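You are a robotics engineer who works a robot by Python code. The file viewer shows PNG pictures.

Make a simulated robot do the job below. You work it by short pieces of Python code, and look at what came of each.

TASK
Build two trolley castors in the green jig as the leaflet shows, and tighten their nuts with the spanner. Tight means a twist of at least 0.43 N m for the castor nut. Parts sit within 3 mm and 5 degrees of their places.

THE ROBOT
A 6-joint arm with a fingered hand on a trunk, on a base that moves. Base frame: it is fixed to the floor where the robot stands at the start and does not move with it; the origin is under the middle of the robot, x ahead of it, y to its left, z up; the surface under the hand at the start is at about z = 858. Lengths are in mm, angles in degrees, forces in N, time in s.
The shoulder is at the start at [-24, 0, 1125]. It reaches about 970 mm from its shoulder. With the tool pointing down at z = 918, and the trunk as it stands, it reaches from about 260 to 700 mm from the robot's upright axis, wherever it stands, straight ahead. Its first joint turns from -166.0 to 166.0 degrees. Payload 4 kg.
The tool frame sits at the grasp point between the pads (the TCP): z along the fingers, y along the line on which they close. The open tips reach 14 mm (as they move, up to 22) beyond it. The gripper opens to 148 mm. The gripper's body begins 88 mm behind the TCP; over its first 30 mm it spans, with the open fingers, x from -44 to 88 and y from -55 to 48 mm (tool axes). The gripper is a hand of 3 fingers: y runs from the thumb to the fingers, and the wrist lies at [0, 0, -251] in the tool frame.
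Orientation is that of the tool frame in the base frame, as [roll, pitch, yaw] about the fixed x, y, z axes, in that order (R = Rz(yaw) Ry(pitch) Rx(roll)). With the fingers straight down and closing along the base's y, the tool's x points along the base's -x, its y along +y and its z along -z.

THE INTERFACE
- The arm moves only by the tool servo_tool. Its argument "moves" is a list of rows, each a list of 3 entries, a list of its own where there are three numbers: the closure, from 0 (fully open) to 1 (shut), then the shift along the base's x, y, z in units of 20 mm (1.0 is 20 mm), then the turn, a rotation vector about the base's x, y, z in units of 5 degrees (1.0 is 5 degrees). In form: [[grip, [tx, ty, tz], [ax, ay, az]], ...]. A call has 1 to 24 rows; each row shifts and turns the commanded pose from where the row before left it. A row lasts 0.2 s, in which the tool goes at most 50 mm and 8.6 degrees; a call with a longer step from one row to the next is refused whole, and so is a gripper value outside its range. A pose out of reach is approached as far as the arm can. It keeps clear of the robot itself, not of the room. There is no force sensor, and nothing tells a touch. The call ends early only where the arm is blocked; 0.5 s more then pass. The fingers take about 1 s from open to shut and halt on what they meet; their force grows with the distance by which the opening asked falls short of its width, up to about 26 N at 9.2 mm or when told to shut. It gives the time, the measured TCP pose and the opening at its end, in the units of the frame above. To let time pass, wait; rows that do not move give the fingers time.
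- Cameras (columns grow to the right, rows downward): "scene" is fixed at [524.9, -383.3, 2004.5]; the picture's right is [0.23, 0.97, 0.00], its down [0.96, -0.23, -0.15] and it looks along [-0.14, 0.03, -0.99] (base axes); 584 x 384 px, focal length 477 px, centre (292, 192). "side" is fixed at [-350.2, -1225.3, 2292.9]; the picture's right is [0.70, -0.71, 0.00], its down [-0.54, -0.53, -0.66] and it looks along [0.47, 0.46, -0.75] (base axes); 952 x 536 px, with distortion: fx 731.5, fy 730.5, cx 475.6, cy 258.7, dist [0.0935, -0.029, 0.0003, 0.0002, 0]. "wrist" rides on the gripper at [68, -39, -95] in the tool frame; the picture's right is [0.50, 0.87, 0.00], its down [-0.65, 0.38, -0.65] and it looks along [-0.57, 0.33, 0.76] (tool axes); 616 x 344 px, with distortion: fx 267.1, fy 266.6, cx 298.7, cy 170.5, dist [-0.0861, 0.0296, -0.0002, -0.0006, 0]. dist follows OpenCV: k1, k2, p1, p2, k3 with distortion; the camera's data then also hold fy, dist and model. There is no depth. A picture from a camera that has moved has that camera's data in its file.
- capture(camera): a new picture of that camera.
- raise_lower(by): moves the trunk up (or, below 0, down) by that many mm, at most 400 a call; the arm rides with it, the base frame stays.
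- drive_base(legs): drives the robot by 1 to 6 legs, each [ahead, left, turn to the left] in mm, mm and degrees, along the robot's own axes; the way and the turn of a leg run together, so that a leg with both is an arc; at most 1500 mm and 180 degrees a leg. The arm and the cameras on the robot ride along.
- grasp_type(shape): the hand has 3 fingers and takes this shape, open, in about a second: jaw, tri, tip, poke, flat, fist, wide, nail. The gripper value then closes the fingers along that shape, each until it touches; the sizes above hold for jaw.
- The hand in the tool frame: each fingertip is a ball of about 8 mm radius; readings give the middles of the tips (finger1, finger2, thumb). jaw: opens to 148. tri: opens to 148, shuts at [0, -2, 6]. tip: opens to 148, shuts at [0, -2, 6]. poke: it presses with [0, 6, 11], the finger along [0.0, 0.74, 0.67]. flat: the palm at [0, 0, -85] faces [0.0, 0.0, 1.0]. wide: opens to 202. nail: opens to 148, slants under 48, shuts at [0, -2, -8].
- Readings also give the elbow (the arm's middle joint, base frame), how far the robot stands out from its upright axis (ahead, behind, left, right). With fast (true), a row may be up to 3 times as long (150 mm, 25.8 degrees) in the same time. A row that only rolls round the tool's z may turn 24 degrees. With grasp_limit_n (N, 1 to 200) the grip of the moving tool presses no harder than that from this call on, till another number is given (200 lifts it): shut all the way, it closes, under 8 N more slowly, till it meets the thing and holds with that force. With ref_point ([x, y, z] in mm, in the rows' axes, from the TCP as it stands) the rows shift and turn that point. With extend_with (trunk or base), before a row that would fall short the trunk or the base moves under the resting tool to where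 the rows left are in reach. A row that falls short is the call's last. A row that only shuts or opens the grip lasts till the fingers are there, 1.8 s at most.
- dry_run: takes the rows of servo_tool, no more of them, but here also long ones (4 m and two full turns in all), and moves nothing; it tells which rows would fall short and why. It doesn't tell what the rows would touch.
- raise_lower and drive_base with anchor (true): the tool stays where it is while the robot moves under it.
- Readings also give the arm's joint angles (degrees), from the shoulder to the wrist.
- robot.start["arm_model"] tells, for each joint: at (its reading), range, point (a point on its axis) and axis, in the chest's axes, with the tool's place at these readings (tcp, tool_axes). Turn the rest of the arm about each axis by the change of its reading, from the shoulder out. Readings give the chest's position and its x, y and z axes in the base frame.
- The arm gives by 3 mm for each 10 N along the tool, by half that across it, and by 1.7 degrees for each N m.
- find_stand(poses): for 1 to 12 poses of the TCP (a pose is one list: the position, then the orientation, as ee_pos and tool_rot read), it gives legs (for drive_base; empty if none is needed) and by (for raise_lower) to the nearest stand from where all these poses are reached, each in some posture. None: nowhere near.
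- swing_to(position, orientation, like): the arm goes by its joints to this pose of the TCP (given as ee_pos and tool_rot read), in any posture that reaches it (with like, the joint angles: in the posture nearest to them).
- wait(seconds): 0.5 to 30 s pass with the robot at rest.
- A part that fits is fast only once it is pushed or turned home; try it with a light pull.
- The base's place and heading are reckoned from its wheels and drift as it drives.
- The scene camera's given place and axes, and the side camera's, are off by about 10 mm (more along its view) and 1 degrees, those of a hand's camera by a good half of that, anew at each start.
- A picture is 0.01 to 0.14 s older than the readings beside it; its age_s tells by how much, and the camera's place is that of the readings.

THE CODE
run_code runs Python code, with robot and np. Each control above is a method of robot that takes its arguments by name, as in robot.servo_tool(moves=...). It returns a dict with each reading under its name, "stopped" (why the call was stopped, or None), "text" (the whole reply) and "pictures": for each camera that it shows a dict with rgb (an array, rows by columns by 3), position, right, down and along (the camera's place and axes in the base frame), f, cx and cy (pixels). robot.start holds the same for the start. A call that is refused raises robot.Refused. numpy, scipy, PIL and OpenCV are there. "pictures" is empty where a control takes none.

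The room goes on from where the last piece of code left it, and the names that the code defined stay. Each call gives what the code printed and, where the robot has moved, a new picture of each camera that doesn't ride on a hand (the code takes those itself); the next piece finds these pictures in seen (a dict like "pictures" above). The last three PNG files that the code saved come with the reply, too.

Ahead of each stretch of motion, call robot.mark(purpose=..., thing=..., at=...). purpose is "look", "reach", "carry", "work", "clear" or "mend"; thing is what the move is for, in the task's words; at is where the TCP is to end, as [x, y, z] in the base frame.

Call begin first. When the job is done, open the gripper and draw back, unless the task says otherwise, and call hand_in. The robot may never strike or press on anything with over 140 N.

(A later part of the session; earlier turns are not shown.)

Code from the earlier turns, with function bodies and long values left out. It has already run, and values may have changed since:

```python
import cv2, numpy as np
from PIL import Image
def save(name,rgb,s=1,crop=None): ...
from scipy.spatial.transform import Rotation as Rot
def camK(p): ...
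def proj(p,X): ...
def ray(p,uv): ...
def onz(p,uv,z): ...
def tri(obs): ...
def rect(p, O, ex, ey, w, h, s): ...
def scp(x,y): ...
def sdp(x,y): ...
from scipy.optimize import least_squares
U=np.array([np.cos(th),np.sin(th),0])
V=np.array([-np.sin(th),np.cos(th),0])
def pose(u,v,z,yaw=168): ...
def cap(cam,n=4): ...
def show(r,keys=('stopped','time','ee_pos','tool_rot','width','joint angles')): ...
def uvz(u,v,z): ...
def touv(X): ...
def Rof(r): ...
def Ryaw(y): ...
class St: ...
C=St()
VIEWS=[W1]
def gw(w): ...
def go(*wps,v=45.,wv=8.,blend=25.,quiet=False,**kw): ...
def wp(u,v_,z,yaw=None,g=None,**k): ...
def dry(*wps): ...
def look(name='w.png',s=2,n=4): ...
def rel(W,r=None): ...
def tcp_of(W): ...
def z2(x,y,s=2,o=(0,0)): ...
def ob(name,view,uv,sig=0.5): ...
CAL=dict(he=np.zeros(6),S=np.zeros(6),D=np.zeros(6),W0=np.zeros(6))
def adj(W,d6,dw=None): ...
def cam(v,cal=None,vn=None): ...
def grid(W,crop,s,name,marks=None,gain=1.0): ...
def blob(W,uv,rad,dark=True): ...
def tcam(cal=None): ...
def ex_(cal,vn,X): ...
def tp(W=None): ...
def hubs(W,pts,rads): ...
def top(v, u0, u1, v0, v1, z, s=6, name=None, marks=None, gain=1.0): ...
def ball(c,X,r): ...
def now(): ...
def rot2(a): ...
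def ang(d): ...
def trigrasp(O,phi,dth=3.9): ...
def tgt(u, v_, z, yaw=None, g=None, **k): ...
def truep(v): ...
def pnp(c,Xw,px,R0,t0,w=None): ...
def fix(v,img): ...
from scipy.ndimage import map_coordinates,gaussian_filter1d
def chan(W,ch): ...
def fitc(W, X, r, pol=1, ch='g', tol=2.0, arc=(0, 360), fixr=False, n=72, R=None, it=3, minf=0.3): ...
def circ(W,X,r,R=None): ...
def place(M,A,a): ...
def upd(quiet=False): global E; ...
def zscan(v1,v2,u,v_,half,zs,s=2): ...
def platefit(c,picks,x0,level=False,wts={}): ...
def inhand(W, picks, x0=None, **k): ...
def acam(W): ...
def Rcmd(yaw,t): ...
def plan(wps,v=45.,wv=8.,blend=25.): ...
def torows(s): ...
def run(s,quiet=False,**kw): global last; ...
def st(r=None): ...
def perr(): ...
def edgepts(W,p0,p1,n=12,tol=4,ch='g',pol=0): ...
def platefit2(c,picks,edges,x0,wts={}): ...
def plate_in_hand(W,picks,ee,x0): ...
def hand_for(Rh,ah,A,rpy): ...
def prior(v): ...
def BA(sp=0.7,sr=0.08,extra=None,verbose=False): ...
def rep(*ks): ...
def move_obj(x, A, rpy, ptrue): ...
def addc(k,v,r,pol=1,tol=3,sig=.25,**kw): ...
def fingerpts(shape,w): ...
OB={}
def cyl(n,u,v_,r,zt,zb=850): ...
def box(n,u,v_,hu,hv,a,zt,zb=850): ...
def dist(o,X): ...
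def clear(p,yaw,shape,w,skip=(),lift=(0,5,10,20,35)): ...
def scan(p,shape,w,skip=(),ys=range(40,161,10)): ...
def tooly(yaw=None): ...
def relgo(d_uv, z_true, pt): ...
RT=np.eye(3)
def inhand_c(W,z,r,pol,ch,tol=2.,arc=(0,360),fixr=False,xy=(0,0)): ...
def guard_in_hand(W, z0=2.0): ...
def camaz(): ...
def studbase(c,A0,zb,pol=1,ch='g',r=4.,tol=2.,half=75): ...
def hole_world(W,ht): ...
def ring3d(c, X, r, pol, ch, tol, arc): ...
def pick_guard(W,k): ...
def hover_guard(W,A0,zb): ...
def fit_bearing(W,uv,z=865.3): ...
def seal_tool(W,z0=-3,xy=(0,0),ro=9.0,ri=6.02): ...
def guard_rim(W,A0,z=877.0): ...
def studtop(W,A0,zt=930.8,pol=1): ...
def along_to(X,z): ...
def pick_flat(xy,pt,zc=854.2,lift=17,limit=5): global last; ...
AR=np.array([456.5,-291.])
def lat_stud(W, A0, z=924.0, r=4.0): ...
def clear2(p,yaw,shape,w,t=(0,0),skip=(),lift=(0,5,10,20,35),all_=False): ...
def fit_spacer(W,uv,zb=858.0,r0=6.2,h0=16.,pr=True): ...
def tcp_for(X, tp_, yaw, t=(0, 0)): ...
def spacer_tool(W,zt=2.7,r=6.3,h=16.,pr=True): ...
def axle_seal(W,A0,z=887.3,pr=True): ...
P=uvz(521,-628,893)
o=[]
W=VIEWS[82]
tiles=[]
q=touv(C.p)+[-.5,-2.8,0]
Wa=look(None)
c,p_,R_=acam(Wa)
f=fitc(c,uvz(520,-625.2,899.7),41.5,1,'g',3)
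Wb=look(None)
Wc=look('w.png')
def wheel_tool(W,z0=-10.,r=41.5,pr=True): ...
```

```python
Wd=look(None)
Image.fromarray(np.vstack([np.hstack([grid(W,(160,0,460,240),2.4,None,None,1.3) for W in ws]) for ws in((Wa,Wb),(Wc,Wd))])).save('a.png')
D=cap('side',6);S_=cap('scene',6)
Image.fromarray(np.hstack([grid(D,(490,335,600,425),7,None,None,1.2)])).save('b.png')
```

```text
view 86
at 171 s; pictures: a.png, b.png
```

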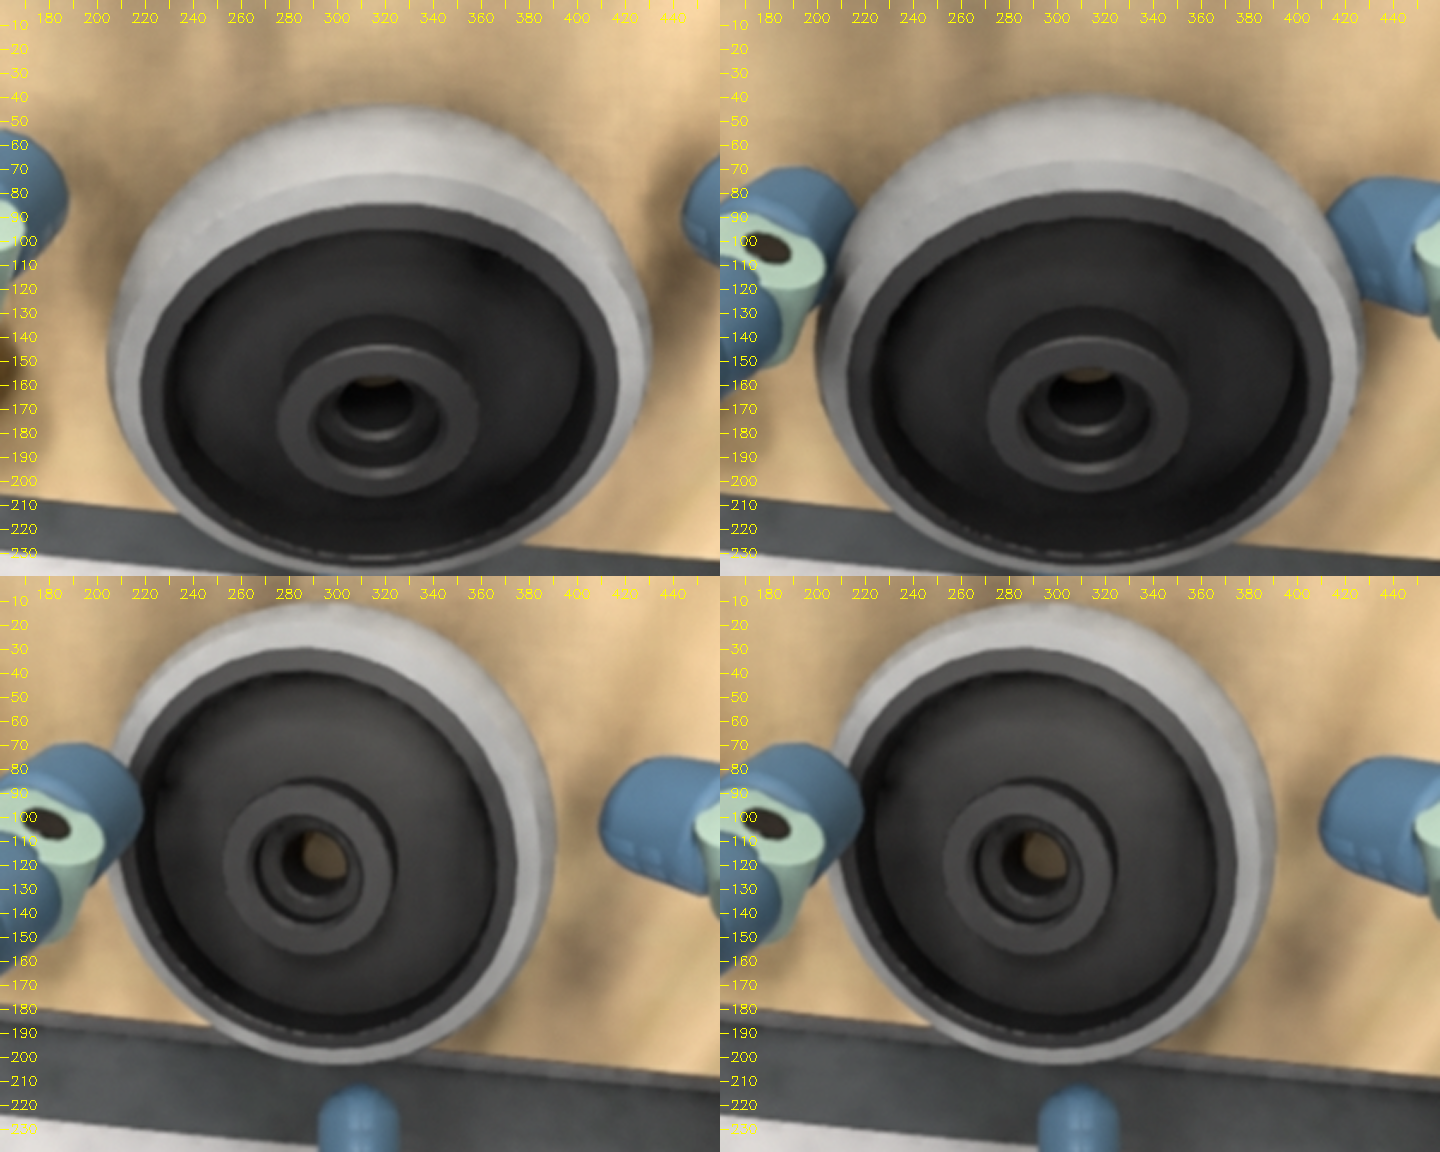

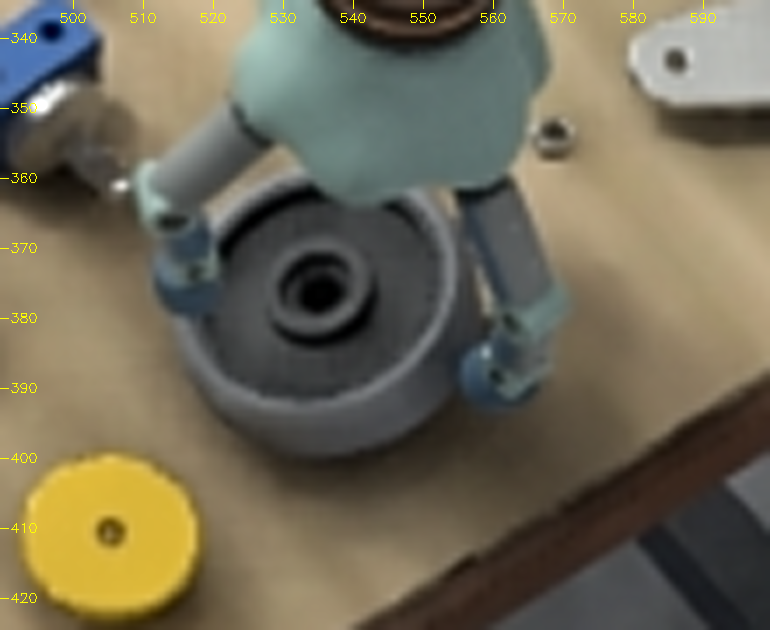

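```python
def fit_wheel6(c,X,n,r=41.6,it=4,tol=4.,arcs=None,pr=True):
    # pose of the rim circle (centre X, normal n) from image edges
    g=chan(c,'g');n=np.array(n,float);X=np.array(X,float)
    for k in range(it):
        n/=np.linalg.norm(n);e1=np.cross(V,n);e1/=np.linalg.norm(e1);e2=np.cross(n,e1)
        t=np.radians(np.arange(0,360,3.));D=np.cos(t)[:,None]*e1+np.sin(t)[:,None]*e2
        rr=r+np.arange(-tol,tol+1e-6,tol/25);q=proj(c,X+rr[None,:,None]*D[:,None,:])
        pr_=map_coordinates(g,[q[...,1],q[...,0]],order=3,mode='nearest');gr=gaussian_filter1d(pr_,1.5,axis=1,order=1)
        i=gr[:,2:-2].argmax(1)+2;ar=np.arange(len(i));m=gr[ar,i];ok=(m>.4*np.median(m))
        den=gr[ar,i-1]-2*m+gr[ar,i+1];off=np.where(den<0,.5*(gr[ar,i-1]-gr[ar,i+1])/np.where(den<0,den,1),0).clip(-1,1)
        px=proj(c,X+(rr[i]+off*tol/25)[:,None]*D)[ok];Cc,dv=ray(c,px)
        def f(x):
            nn=n+x[3]*e1+x[4]*e2;nn/=np.linalg.norm(nn);XX=X+x[:3];P=Cc+dv*(((XX-Cc)@nn)/(dv@nn))[:,None];return np.linalg.norm(P-XX,axis=1)-r
        s=least_squares(f,np.zeros(5),loss='cauchy',f_scale=.2);X=X+s.x[:3];n=n+s.x[3]*e1+s.x[4]*e2;tol=max(tol*.7,1.5)
    n/=np.linalg.norm(n)
    if pr:print('centre',touv(X).round(2),'normal',touv(n).round(3),'tilt %.1f'%np.degrees(np.arccos(abs(n[2]))),'res',np.median(np.abs(s.fun)).round(2),ok.sum())
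    return X,n
def circ3(c,X,n,r,k=60):
    e1=np.cross(V,n);e1/=np.linalg.norm(e1);e2=np.cross(n,e1);t=np.linspace(0,2*np.pi,k)[:,None];return proj(c,X+r*(np.cos(t)*e1+np.sin(t)*e2))
c,p_,R_=acam(Wa);fit_wheel6(c,uvz(520,-624.5,900),[0,0,1.])
c,p_,R_=acam(Wb);fit_wheel6(c,uvz(520,-624.5,900),[0,0,1.])
c,p_,R_=acam(Wd)
px=np.array([(288,30),(340,45),(368,80),(376,120),(362,163),(330,190),(298,196),(255,183),(225,152),(222,62),(250,37)],float);Cc,dv=ray(c,px)
def f(x):
    nn=np.r_[x[3:],1.];nn=nn[0]*U+nn[1]*V+[0,0,1];nn/=np.linalg.norm(nn);XX=uvz(*x[:3]);P=Cc+dv*(((XX-Cc)@nn)/(dv@nn))[:,None];return np.linalg.norm(P-XX,axis=1)-41.6
s=least_squares(f,[510,-618,900,-.25,.15]);print(s.x.round(2),np.abs(s.fun).max())
X,n=fit_wheel6(c,uvz(*s.x[:3]),s.x[3]*U+s.x[4]*V+[0,0,1],tol=2.5)
cD=adj(D,CAL['D'])
Image.fromarray(np.hstack([grid(Wd,(190,0,410,220),3.5,None,[circ3(c,X,n,41.6),circ3(c,X,n,17.7),circ3(c,X-16*n,n,48)],1.3),grid(D,(490,325,600,435),7,None,[circ3(cD,X,n,41.6),circ3(cD,X-16*n,n,48),circ3(cD,X-32*n,n,45)],1.2)])).save('a.png')
```

```text
centre [ 520.05 -624.3   899.92] normal [-0.     0.002  1.   ] tilt 0.1 res 0.05 116
centre [ 517.86 -623.36  899.93] normal [-0.012  0.009  1.   ] tilt 0.8 res 0.04 120
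[ 5.0676e+02 -6.1745e+02  8.9714e+02 -2.8000e-01  2.1000e-01] 0.8174808687466566
centre [ 506.23 -617.94  898.08] normal [-0.246  0.186  0.951] tilt 18.0 res 0.04 111
at 171 s; pictures: a.png
```

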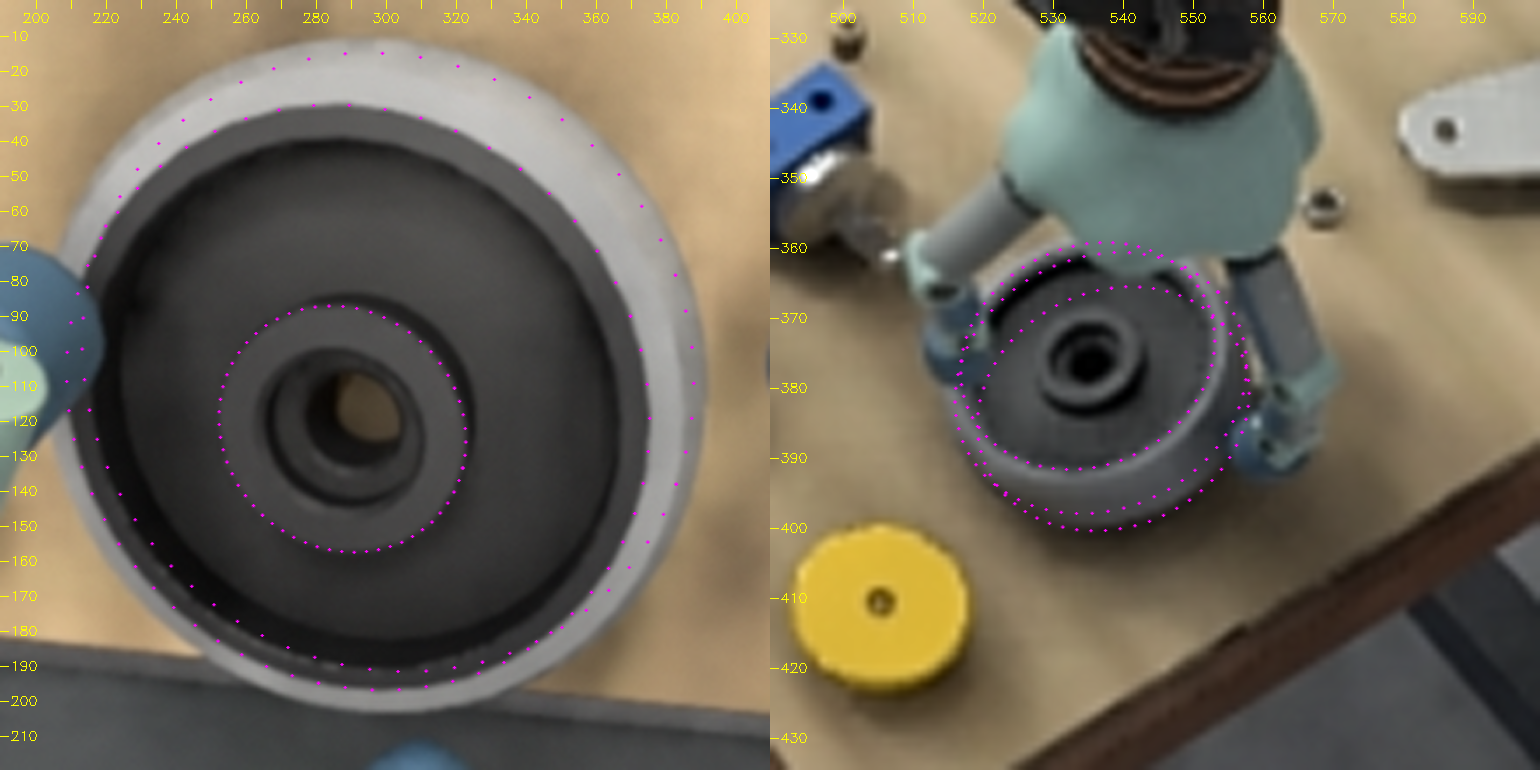

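```python
def silhouettes(c,X,n,ch,r0=38,r1=58,azs=range(0,360,6)):
    pass
# space carving of the profile r(depth) from silhouette rays
def ray_profile(c,px,X,n,ds):
    Cc,dv=ray(c,np.array(px,float));out=[]
    for d in ds:
        XX=X-d*n;P=Cc+dv*(((XX-Cc)@n)/(dv@n))[:,None];out.append(np.linalg.norm(P-XX,axis=1))
    return np.array(out)
ds=np.arange(0,36,2.5)
ca=acam(Wa)[0];Xa,na=fit_wheel6(ca,uvz(520,-624.5,900),[0,0,1.],pr=False)
def sil(c,X,n,d,azs,ch='y'):
    g=chan(c,ch);e1=np.cross(V,n);e1/=np.linalg.norm(e1);e2=np.cross(n,e1);o=[]
    for a in np.radians(azs):
        D=np.cos(a)*e1+np.sin(a)*e2;rr=np.arange(42,60,.1);q=proj(c,X-d*n+rr[:,None]*D)
        gr=gaussian_filter1d(map_coordinates(g,[q[:,1],q[:,0]],order=1),3,order=1);o.append(q[gr.argmax()])
    return np.array(o)
az=55+41.75
pa=sil(ca,Xa,na,16,np.r_[az-100:az+101:10]);Ra=ray_profile(ca,pa,Xa,na,ds)
c8=acam(VIEWS[82])[0];X8,n8=fit_wheel6(c8,uvz(520,-625,900),[0,0,1.],pr=False)
pb=sil(c8,X8,n8,16,np.r_[az-100:az+101:10]);Rb=ray_profile(c8,pb,X8,n8,ds)
c41=cam(41);X41,n41=fit_wheel6(c41,uvz(520,-625,900),[0,0,1.],tol=6)
print('d   ',ds);print('Wa  ',np.sort(Ra,1)[:,1].round(1));print('82  ',np.sort(Rb,1)[:,1].round(1))
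c31=cam(31);X31,n31=fit_wheel6(c31,uvz(519,183,900),[0,0,1.],tol=7,it=6)
mk=[circ3(c31,X31-d*n31,n31,r,90) for d,r in((0,41.6),(14,50),(28,46))]
Image.fromarray(np.hstack([grid(VIEWS[31],(330,190,480,300),5,None,None,1.2),grid(VIEWS[31],(330,190,480,300),5,None,mk,1.2)])).save('a.png')
grid(Wa,(190,20,450,250),4,'b.png',[pa],1.2);
```

```text
centre [ 519.25 -626.15  899.8 ] normal [0.    0.007 1.   ] tilt 0.4 res 0.16 91
d    [ 0.   2.5  5.   7.5 10.  12.5 15.  17.5 20.  22.5 25.  27.5 30.  32.5
 35. ]
Wa   [46.7 47.8 48.8 49.1 49.4 49.7 49.6 49.3 49.  48.7 48.1 47.4 46.8 46.1
 45.5]
82   [47.1 48.  48.7 49.1 49.5 49.6 49.6 49.3 49.  48.7 48.2 47.7 47.1 46.6
 46.1]
centre [521.32 178.1  899.55] normal [-0.    -0.001  1.   ] tilt 0.1 res 0.08 120
at 171 s; pictures: a.png, b.png
```

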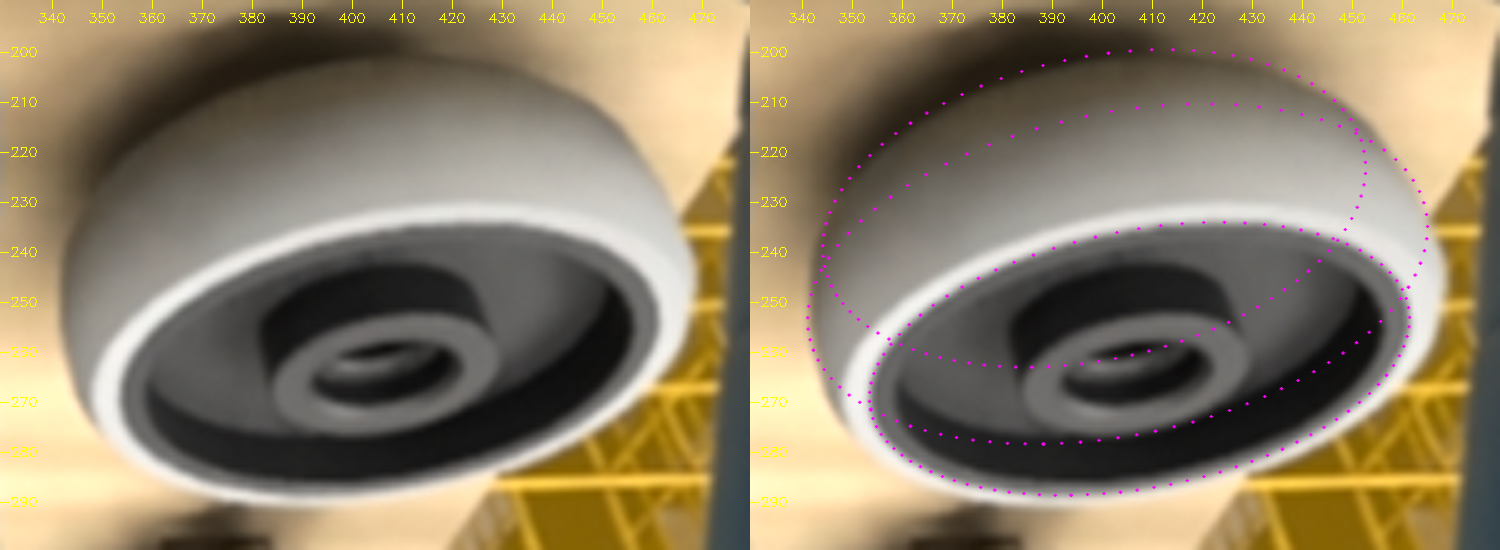

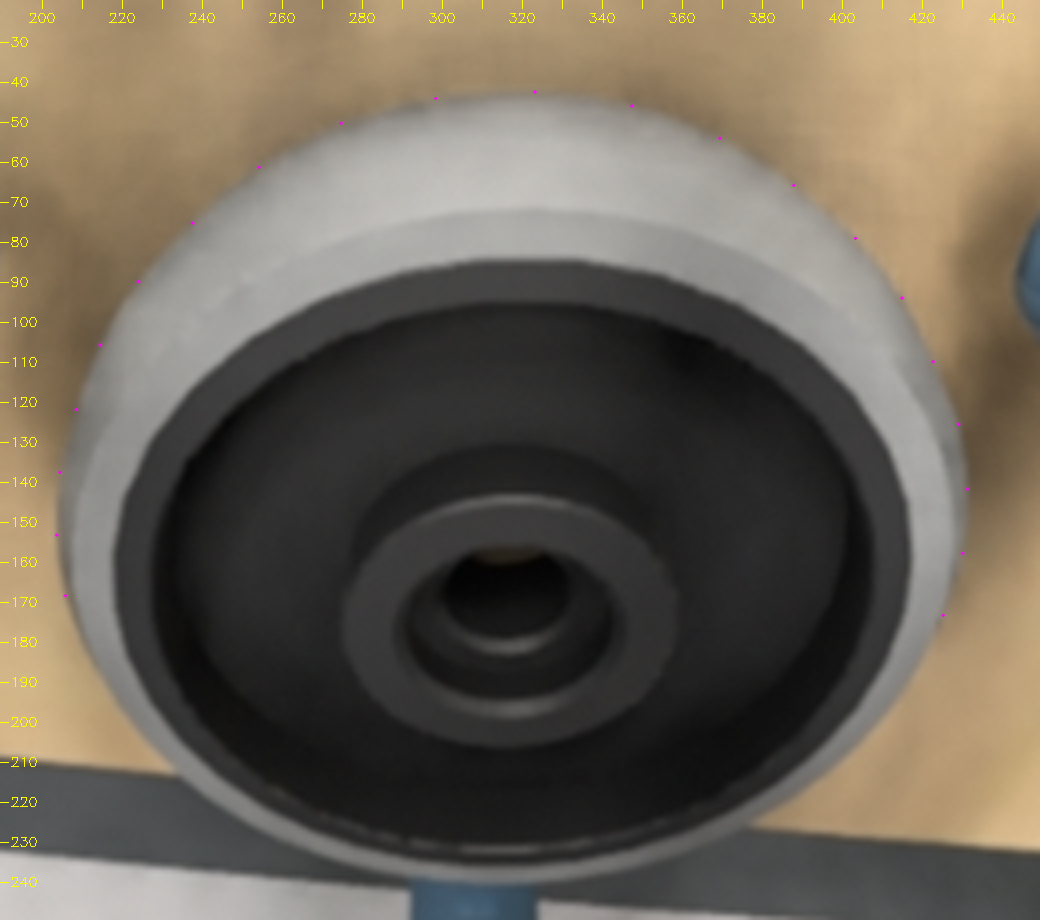

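```python
nW=touv(n);XW=touv(X);ang=np.degrees(np.arccos(nW[2]));TW=np.array([-nW[1],nW[0]])/np.hypot(*nW[:2])*ang;print(nW,XW,TW)
OB['y1']=('c',407,-644,28,872,879);OB['y4']=('c',406.5,191.4,28,872,879)
OB['blR']=('b',476.1,-493.8,26.5,12,6.8,850,901);OB['blRs']=('b',481,-535,6,28,6.8,873,886);OB['blRf']=('b',478,-510,17,5,6.8,850,897)
OB['tray']=('b',560,-560,200,200,0,840,858.3)
G=XW-9*nW
for y in range(75,116,5): print(y,clear2(G,y,'jaw',116,TW,skip=('whR',),all_=True))
OB.pop('tray')
P0=G+34*nW
wps=[wp(517,-622,930,70,gw(112),t=TW*.3,b=8),wp(*P0,92,gw(116),t=TW,b=4),wp(*(G+22*nW),92,gw(116),t=TW,v=8)]
s=plan(wps,20,8,25);print(len(s));r=robot.dry_run(moves=torows(s));print(r['text'])
# finger clearance to the leaning wheel along this path
def wheel_gap(q):
    f=fingerpts('jaw',148*(1-q[4]));Xs=[]
    for az in(q[3]-18.25,q[3]-138.25,q[3]+101.75):
        d=rot2(az)[:,0];Xs.append(np.c_[f[:,0]*d[0],f[:,0]*d[1],-f[:,1]])
    Xs=Rot.from_rotvec([q[5],q[6],0],degrees=True).apply(np.vstack(Xs))+touv(q[:3])-(XW-14*nW);h=Xs@nW;rr=np.linalg.norm(Xs-h[:,None]*nW,axis=1)
    d=np.c_[rr-49,np.abs(h)-14];return (np.linalg.norm(np.maximum(d,0),axis=1)+np.minimum(d.max(1),0)).min()-9
print([round(wheel_gap(q),1) for q in s])
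```

```text
[-0.24621706  0.18578354  0.95124215] [ 506.23241548 -617.94292238  898.08125794] [-10.82106173 -14.34104426]
75 [(-0.9, 'tray'), (5.1, 'y1'), (22.8, 'pin9'), (23.2, 'peg9')]
80 [(0.1, 'tray'), (1.8, 'y1'), (19.3, 'pin9'), (19.6, 'peg9')]
85 [(-0.5, 'y1'), (1.3, 'tray'), (17.0, 'pin9'), (17.2, 'peg9')]
90 [(-1.5, 'y1'), (2.6, 'tray'), (16.1, 'peg9'), (16.3, 'pin9')]
95 [(-0.8, 'y1'), (4.0, 'tray'), (16.6, 'peg9'), (17.3, 'pin9')]
100 [(1.2, 'y1'), (5.5, 'tray'), (17.5, 'blRs'), (18.5, 'peg9')]
105 [(4.3, 'y1'), (4.7, 'tray'), (11.7, 'blRs'), (19.9, 'peg8')]
110 [(3.3, 'tray'), (5.7, 'blRs'), (8.2, 'y1'), (15.5, 'pin8')]
115 [(-0.3, 'blRs'), (1.9, 'tray'), (12.3, 'pin8'), (12.5, 'peg8')]
7
every row is in reach
fingertips at the last pose, as now bent (base frame): [[396.0, -659.0, 899.0], [397.0, -750.0, 921.0], [315.0, -709.0, 894.0]]
[np.float64(11.1), np.float64(17.0), np.float64(18.8), np.float64(17.5), np.float64(16.3), np.float64(13.2), np.float64(9.4)]
at 171 s; pictures: scene, side
```

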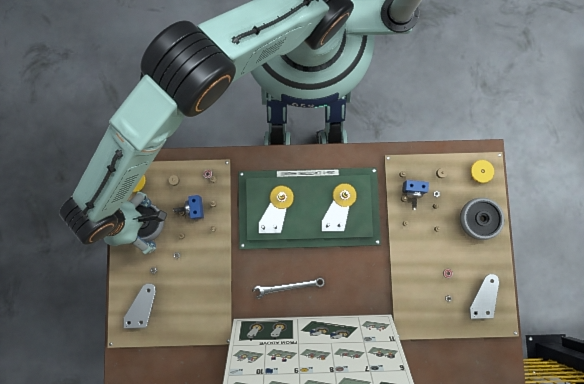

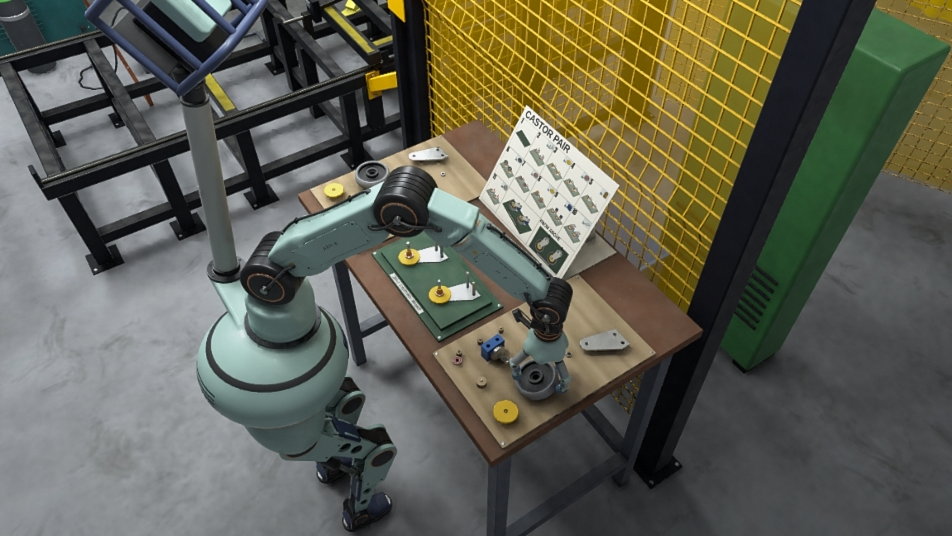

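```python
robot.mark(purpose='mend',thing='wheel',at=list(uvz(*G)))
wps=[wp(516,-622,930,70,gw(108),t=TW*.3,b=8),wp(*(P0-[1.2,1.4,0]),105,gw(112),t=TW,b=4),wp(*(G+22*nW-[1.2,1.4,0]),105,gw(112),t=TW,v=8)]
s=plan(wps,20,8,25);print([round(float(wheel_gap(q)),1) for q in s])
run(s);W=look('w.png');upd()
c,p_,R_=acam(W);X,n=fit_wheel6(c,X,n,tol=3)
print('in tool',(R_.T@(X-p_)).round(2),(R_.T@n).round(3))
```

```text
[10.6, 15.5, 17.1, 16.8, 15.8, 14.9, 11.1, 6.3]
t173.2 uvz [ 503.3 -616.6  911.8] err [1.5 0.3 1.4] yaw 105.0 rerr [ 0.09  0.2  -0.19] w 111.7 J6 -96.5 tips [[55.1, 31.8, 5.5], [-55.1, 31.8, 5.6], [0.1, -64.1, 6.4]]
view 87
true [ 503.98 -616.37  911.19] E [2.14 0.55 0.75] cam-ee [ 1.3  0.5 -1.2] rot [ 0.09  0.18 -0.22]
centre [ 505.31 -618.08  898.39] normal [-0.246  0.189  0.951] tilt 18.1 res 0.05 120
in tool [ 1.48 -1.33 12.83] [ 0.005 -0.002 -1.   ]
at 173 s; pictures: scene, side, w.png
```

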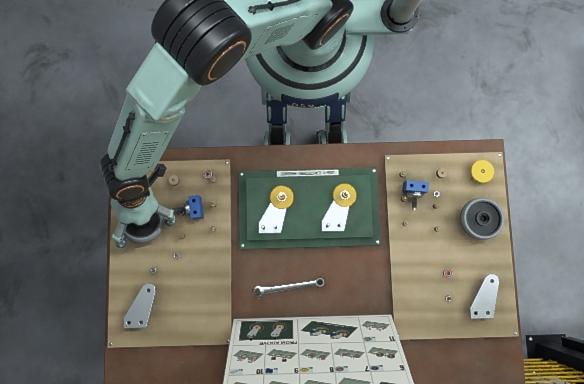

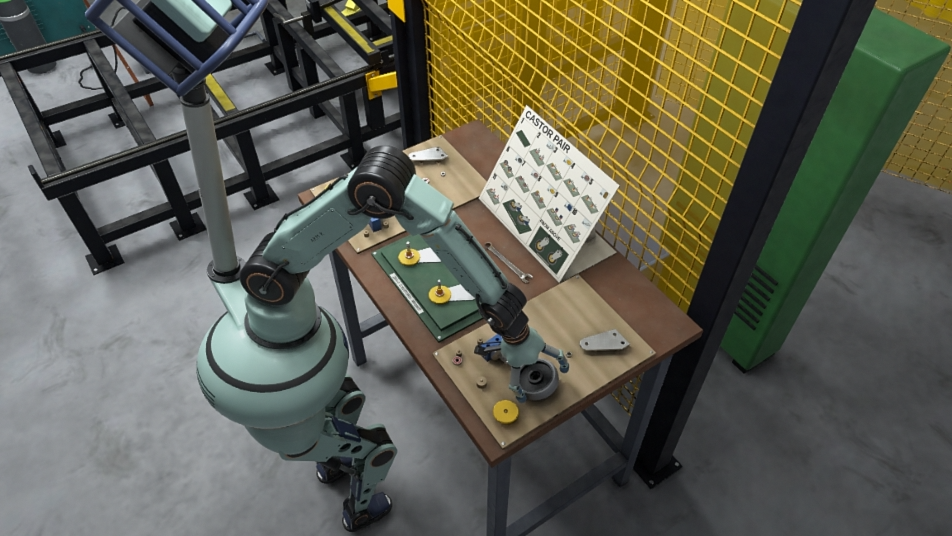

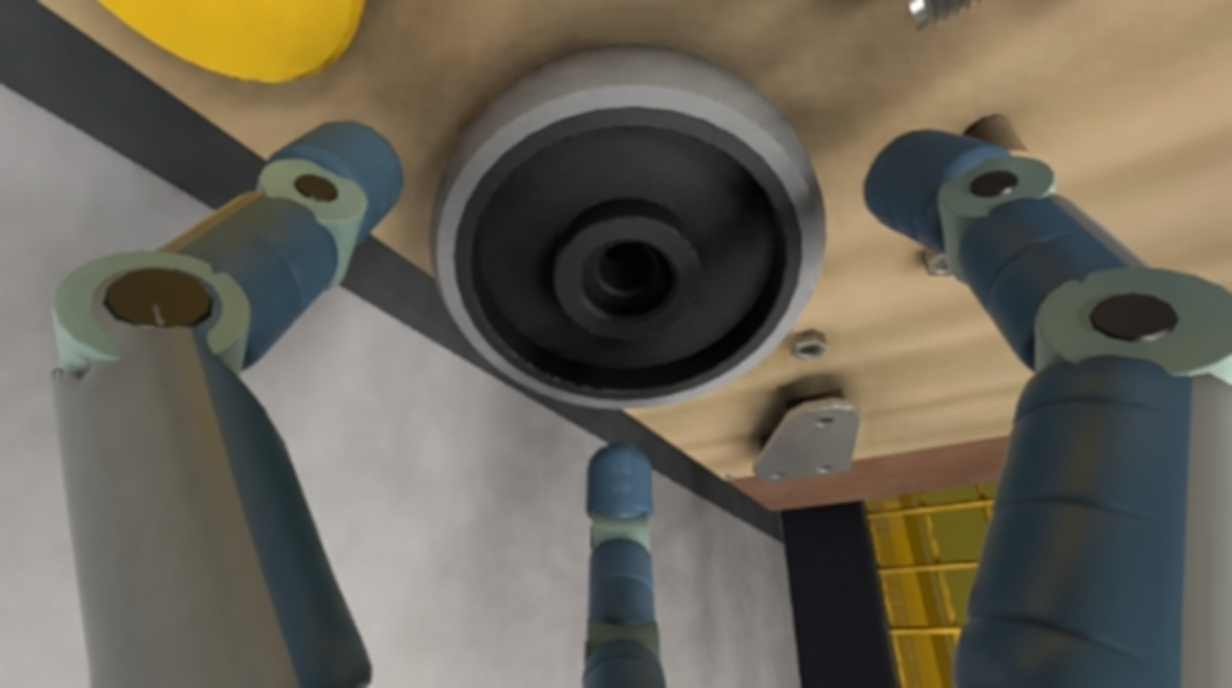

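```python
q=touv(C.p+R_@np.array([.9,-.4,21.6]))
go(wp(*q,v=6),quiet=True);upd()
go(dict(g=gw(87)));Wb=look(None)
def wheel_tool(W,pr=True):
    c,p_,R_=acam(W);X,n=fit_wheel6(c,p_+R_@[0,0,-9.],-R_[:,2],tol=4,pr=False);Xt=R_.T@(X-p_);nt=R_.T@n
    if pr:print('wheel top in tool',Xt.round(2),'normal',nt.round(3),'world',touv(X).round(2),touv(n).round(3))
    return Xt,nt,touv(X),touv(n)
wheel_tool(Wb)
go(wp(*(q+7*nW),v=3,b=1),wp(*(q+7*nW+[0,0,14]),v=7));Wc=look('w.png');wheel_tool(Wc);
```

```text
true [ 508.42 -620.09  890.28] E [2.07 0.24 0.7 ] cam-ee [ 0.7  0.5 -1. ] rot [ 0.13  0.03 -0.14]
t175.6 uvz [ 507.7 -620.4  890.5] err [ 1.3 -0.1  0.9] yaw 105.0 rerr [ 0.13  0.12 -0.26] w 93.1 J6 -98.2 tips [[46.5, 28.3, 5.9], [-47.2, 27.5, 6.0], [0.7, -53.9, 6.2]]
view 88
wheel top in tool [ 0.99 -0.18 -8.64] normal [ 0.01   0.002 -1.   ] world [ 505.33 -617.76  897.91] [-0.247  0.195  0.949]
t177.0 uvz [ 505.2 -617.5  911.1] err [0.6 1.6 0.9] yaw 105.0 rerr [ 0.08 -0.01 -0.03] w 93.7 J6 -96.1 tips [[47.8, 27.3, 5.7], [-45.8, 27.3, 5.7], [-0.2, -54.9, 5.9]]
view 89
wheel top in tool [ 1.23 -0.63 -8.33] normal [ 0.01   0.003 -1.   ] world [ 501.66 -614.85  918.2 ] [-0.244  0.196  0.95 ]
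at 177 s; pictures: scene, side, w.png
```

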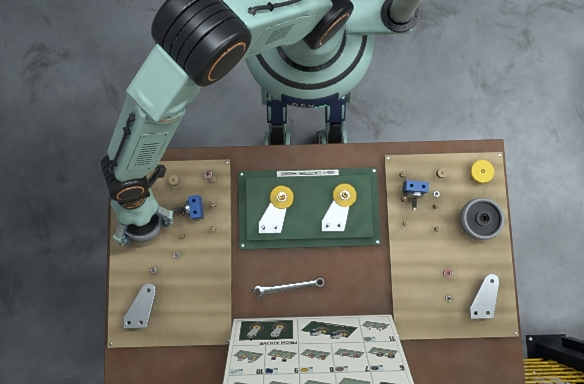

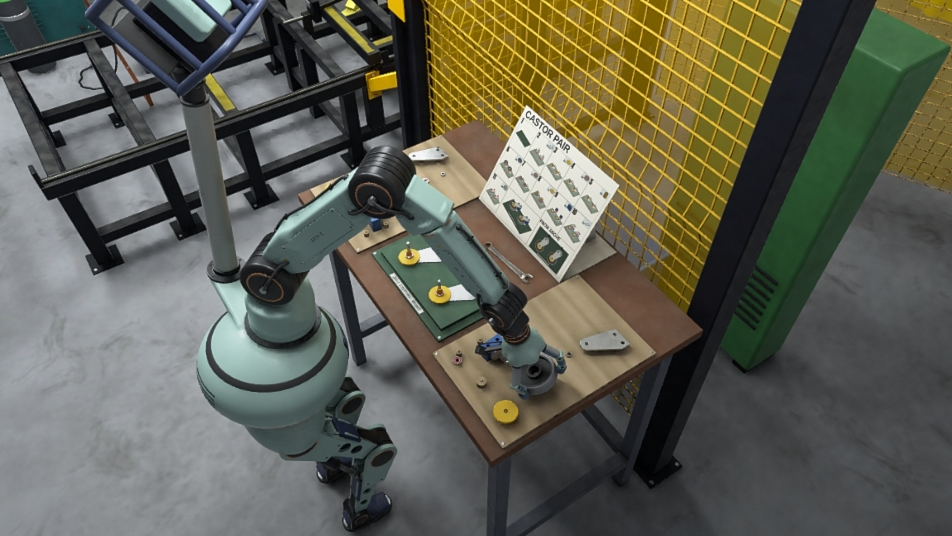

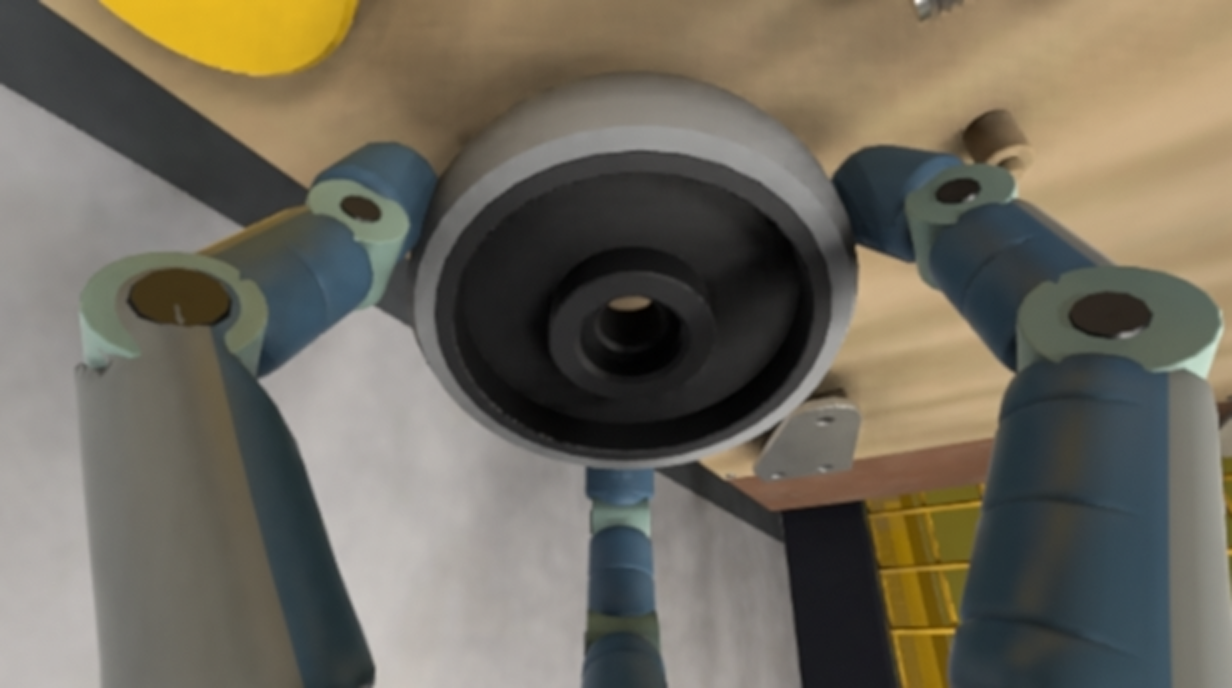

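```python
robot.mark(purpose='carry',thing='wheel',at=list(uvz(*AR,901)))
OB.pop('whR');OB['wpR']=('c',520,-625,12,850,878)
AR=np.array([456.8,-291.1]);AL=np.array([456.6,-141.2])
TL=(.45,-.3)
go(wp(498,-605,960,98,t=TW*.6,b=25),wp(470,-400,985,70,t=TL,b=35),wp(AR[0]-1.3,AR[1]-2,980,60,t=TL,b=10),wp(AR[0]-1.3,AR[1]-2,964,60,t=TL,v=10),v=35,wv=7)
W=look('w.png');upd();wheel_tool(W)
save('b.png',VIEWS[78]['rgb'],2)
```

```text
t179.8 uvz [ 456.4 -292.4  963. ] err [ 0.9  0.7 -1. ] yaw 60.0 rerr [-0.07 -0.14  0.2 ] w 93.7 J6 0.9 tips [[48.7, 26.0, 6.2], [-45.9, 26.1, 6.2], [-0.2, -54.9, 5.9]]
view 90
true [ 456.57 -292.17  962.43] E [ 1.07  0.93 -1.57] cam-ee [ 0.3  0.4 -1.1] rot [-0.03 -0.11  0.15]
wheel top in tool [ 1.46 -0.91 -8.33] normal [ 0.012  0.    -1.   ] world [ 456.1  -290.57  970.77] [-0.003  0.004  1.   ]
at 180 s; pictures: scene, side, w.png, b.png
```

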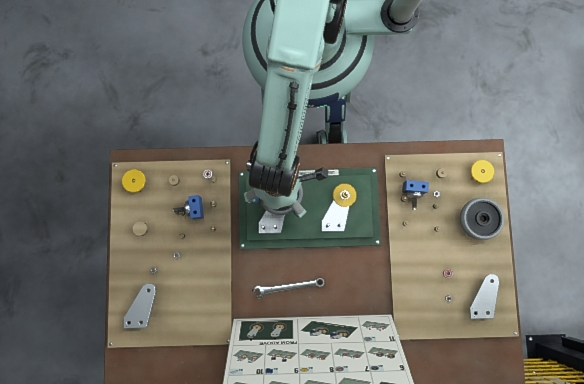

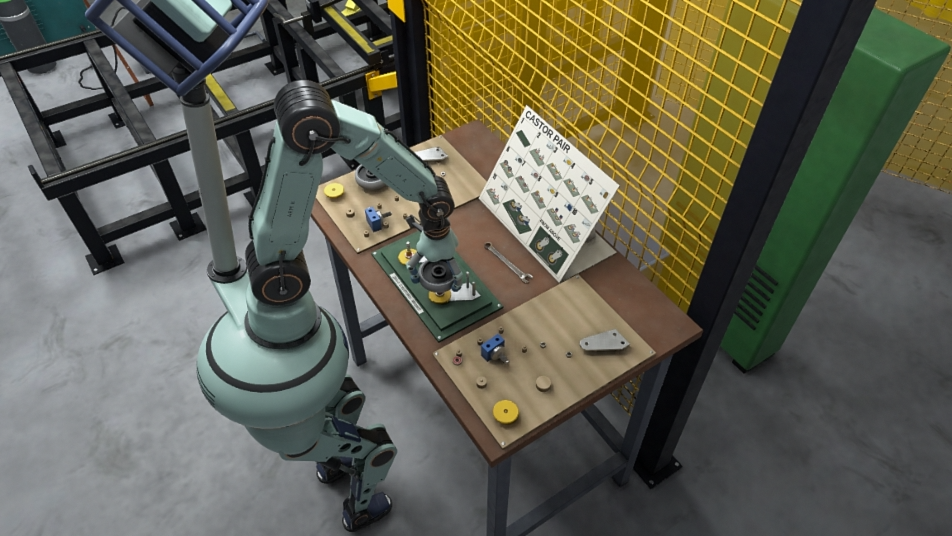

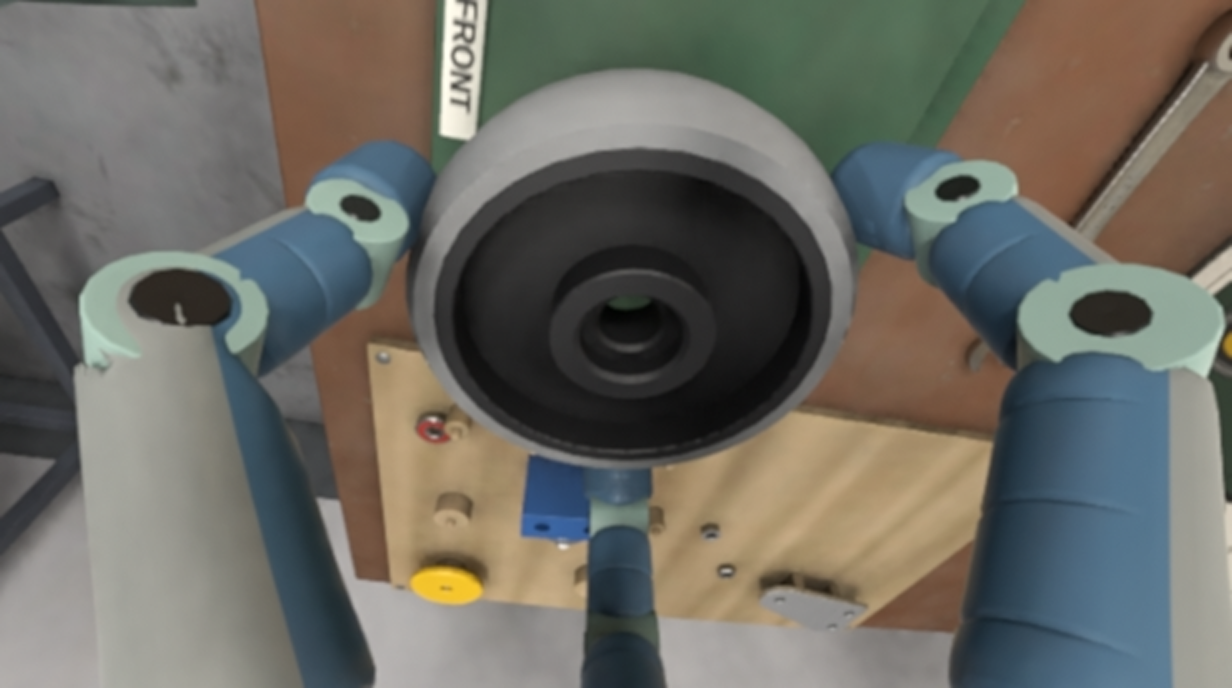

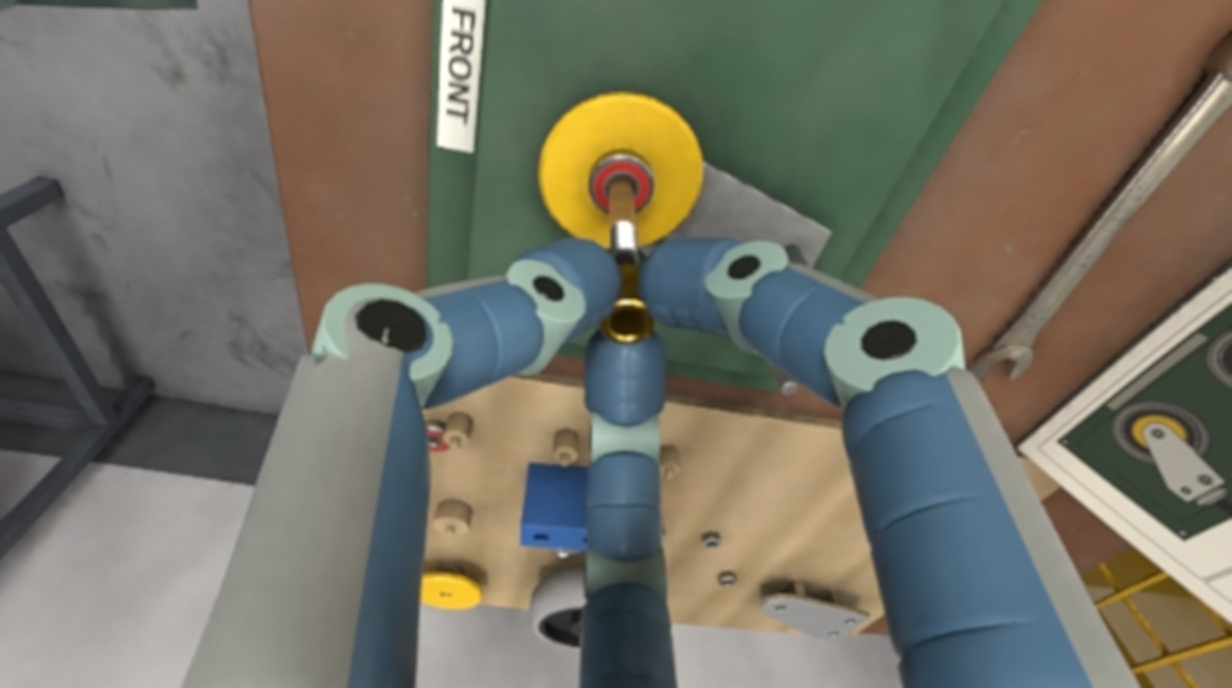

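```python
def patch_shift(c0,c1,px,z,half=12.,s=3):
    # where the patch seen at px in c0 (on plane z) is seen in c1
    P=onz(c0,np.array([px],float),z)[0];n=int(2*half*s)
    A=[rect(c_,P-half*U-half*V,U,V,2*half,2*half,s).astype(np.float32).mean(2) for c_ in(c0,c1)]
    M=np.eye(2,3,dtype=np.float32)
    try: cc,M=cv2.findTransformECC(A[0],A[1],M,cv2.MOTION_TRANSLATION,(3,100,1e-5),None,3)
    except cv2.error: return None
    Q=P+M[0,2]/s*U+M[1,2]/s*V
    return P,proj(c1,Q),cc,M[:,2]/s
def register(W0,W1,patches,pr=True):
    c0=acam(W0)[0];c1,p1,R1=acam(W1);o=[patch_shift(c0,c1,*p) for p in patches];o=[x for x in o if x and x[2]>.9]
    if pr:
        for x in o:print('  ',touv(x[0]).round(0),round(x[2],3),x[3].round(2))
    def f(x):
        out=[]
        for P,px,cc,_ in o:
            Q=p1+Rot.from_rotvec(x[3:],degrees=True).inv().apply(P-p1-x[:3]);out+=list((proj(c1,Q)-px)/.15)
        return np.r_[out,x[:3]/1.,x[3:]/.08]
    s=least_squares(f,np.zeros(6),loss='soft_l1')
    if pr:print('pose correction',touv(s.x[:3]).round(2),touv(s.x[3:]).round(2),'res',np.abs(s.fun[:-6]).mean().round(2))
    return touv(s.x[:3])
PR78=[((229,35),862,11),((229,62),862,11),((355,270),862,14),((363,290),862,14),((226,260),868,16),((272,268),900,12),((390,303),878,14),((585,85),858,14)]
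dp=register(VIEWS[78],W,PR78)
Xt,nt,Xw,nw=wheel_tool(W);A78=np.array([456.95,-291.1]);print('bottom of bore',(Xw-28*nw+dp).round(2),'d',(A78-(Xw-28*nw+dp)[:2]).round(2))
```

```text
[ 397. -273.  862.] 0.996 [-0.29  1.69]
   [ 398. -291.  862.] 0.952 [-0.3   1.81]
   [ 587. -544.  862.] 0.981 [-0.6   2.23]
   [ 622. -602.  862.] 0.909 [-0.42  1.52]
   [ 408. -550.  868.] 0.975 [-0.3  2.8]
   [ 464. -497.  900.] 0.923 [-0.46  2.58]
   [ 667. -605.  878.] 0.981 [-0.28  2.25]
pose correction [ 0.53 -1.59  0.53] [ 0.    0.08 -0.02] res 0.4
wheel top in tool [ 1.46 -0.91 -8.33] normal [ 0.012  0.    -1.   ] world [ 456.1  -290.57  970.77] [-0.003  0.004  1.   ]
bottom of bore [ 456.72 -292.27  943.3 ] d [0.23 1.17]
at 180 s; pictures: none, as the robot has not moved
```

```python
q=touv(C.p)+[.2,.8,0]
go(wp(q[0],q[1],956,v=5,b=1),wp(q[0],q[1],919.5,v=9));W=look(None);upd()
Xt,nt,Xw,nw=wheel_tool(W)
c,p_,R_=acam(W)
st_=studtop(W,Xw[:2],930.7,0);print(st_)
grid(W,(260,130,370,220),8,'a.png',[circ(c,uvz(*st_[0],930.7),3.1)[::3],circ(c,uvz(*Xw),11)[::2]],1.5);
```

```text
t181.4 uvz [ 456.2 -292.1  920.2] err [0.5 0.2 0.7] yaw 60.0 rerr [ 0.06 -0.08  0.2 ] w 93.7 J6 0.0 tips [[48.7, 26.0, 6.2], [-45.9, 26.1, 6.2], [-0.2, -54.9, 5.9]]
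view 91
true [ 456.89 -291.12  920.32] E [1.19 1.18 0.82] cam-ee [1.3 2.  0.2] rot [-0.01 -0.12  0.17]
wheel top in tool [ 1.47 -0.92 -8.34] normal [ 0.012  0.    -1.   ] world [ 456.41 -289.5   928.67] [-0.003  0.004  1.   ]
(array([ 457.32636232, -290.18590178]), 0.20744438939606802)
at 181 s; pictures: scene, side, a.png
```

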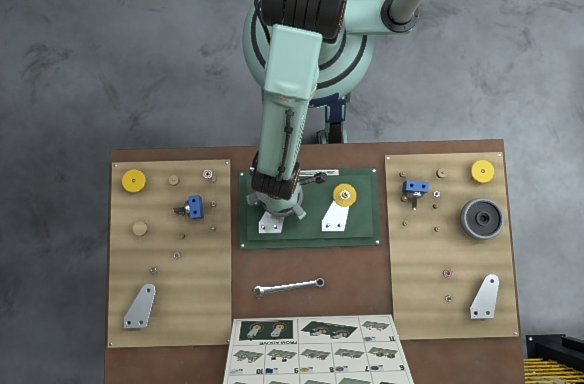

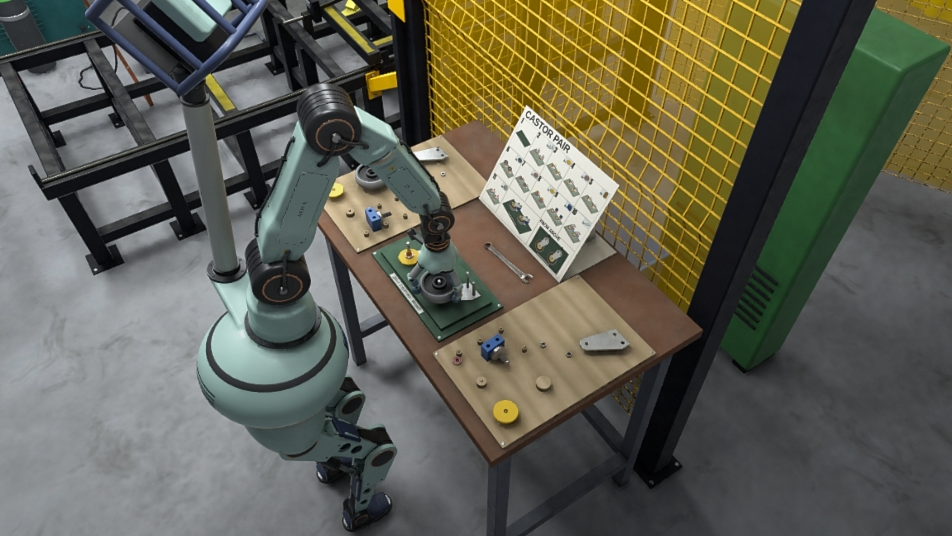

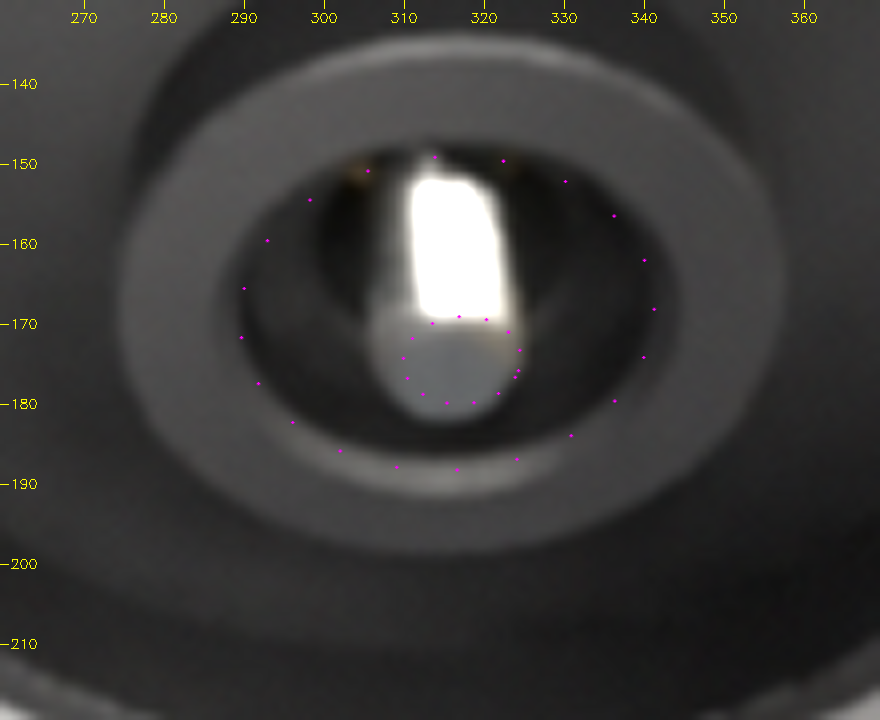

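```python
save('w.png',W['rgb'],2)
dp=register(VIEWS[78],W,PR78)
print('wheel',(Xw-28*nw+dp).round(2),A78)
c2=adj(c,np.zeros(6),np.r_[uvz(*dp)-uvz(0,0,0),0,0,0]) if False else None
X_=touv(onz(c,np.array([(315.4,176.4)]),930.7-dp[2])[0])+dp;print('stud top',X_.round(2))
c78=acam(VIEWS[78])[0];print('78 stud top',touv(onz(c78,np.array([(311.7,128.6)]),930.7)[0]).round(2))
```

```text
[ 397. -273.  862.] 0.984 [-0.13  1.39]
   [ 587. -544.  862.] 0.928 [ 1.57 -2.44]
   [ 408. -550.  868.] 0.972 [-0.64 -2.41]
   [ 464. -497.  900.] 0.932 [ 0.11 -1.18]
pose correction [ 0.04 -1.74 -0.75] [0.19 0.04 0.05] res 0.55
wheel [ 456.54 -291.35  899.91] [ 456.95 -291.1 ]
stud top [ 456.66 -292.42  930.7 ]
78 stud top [ 456.71 -290.88  930.7 ]
at 181 s; pictures: w.png
```

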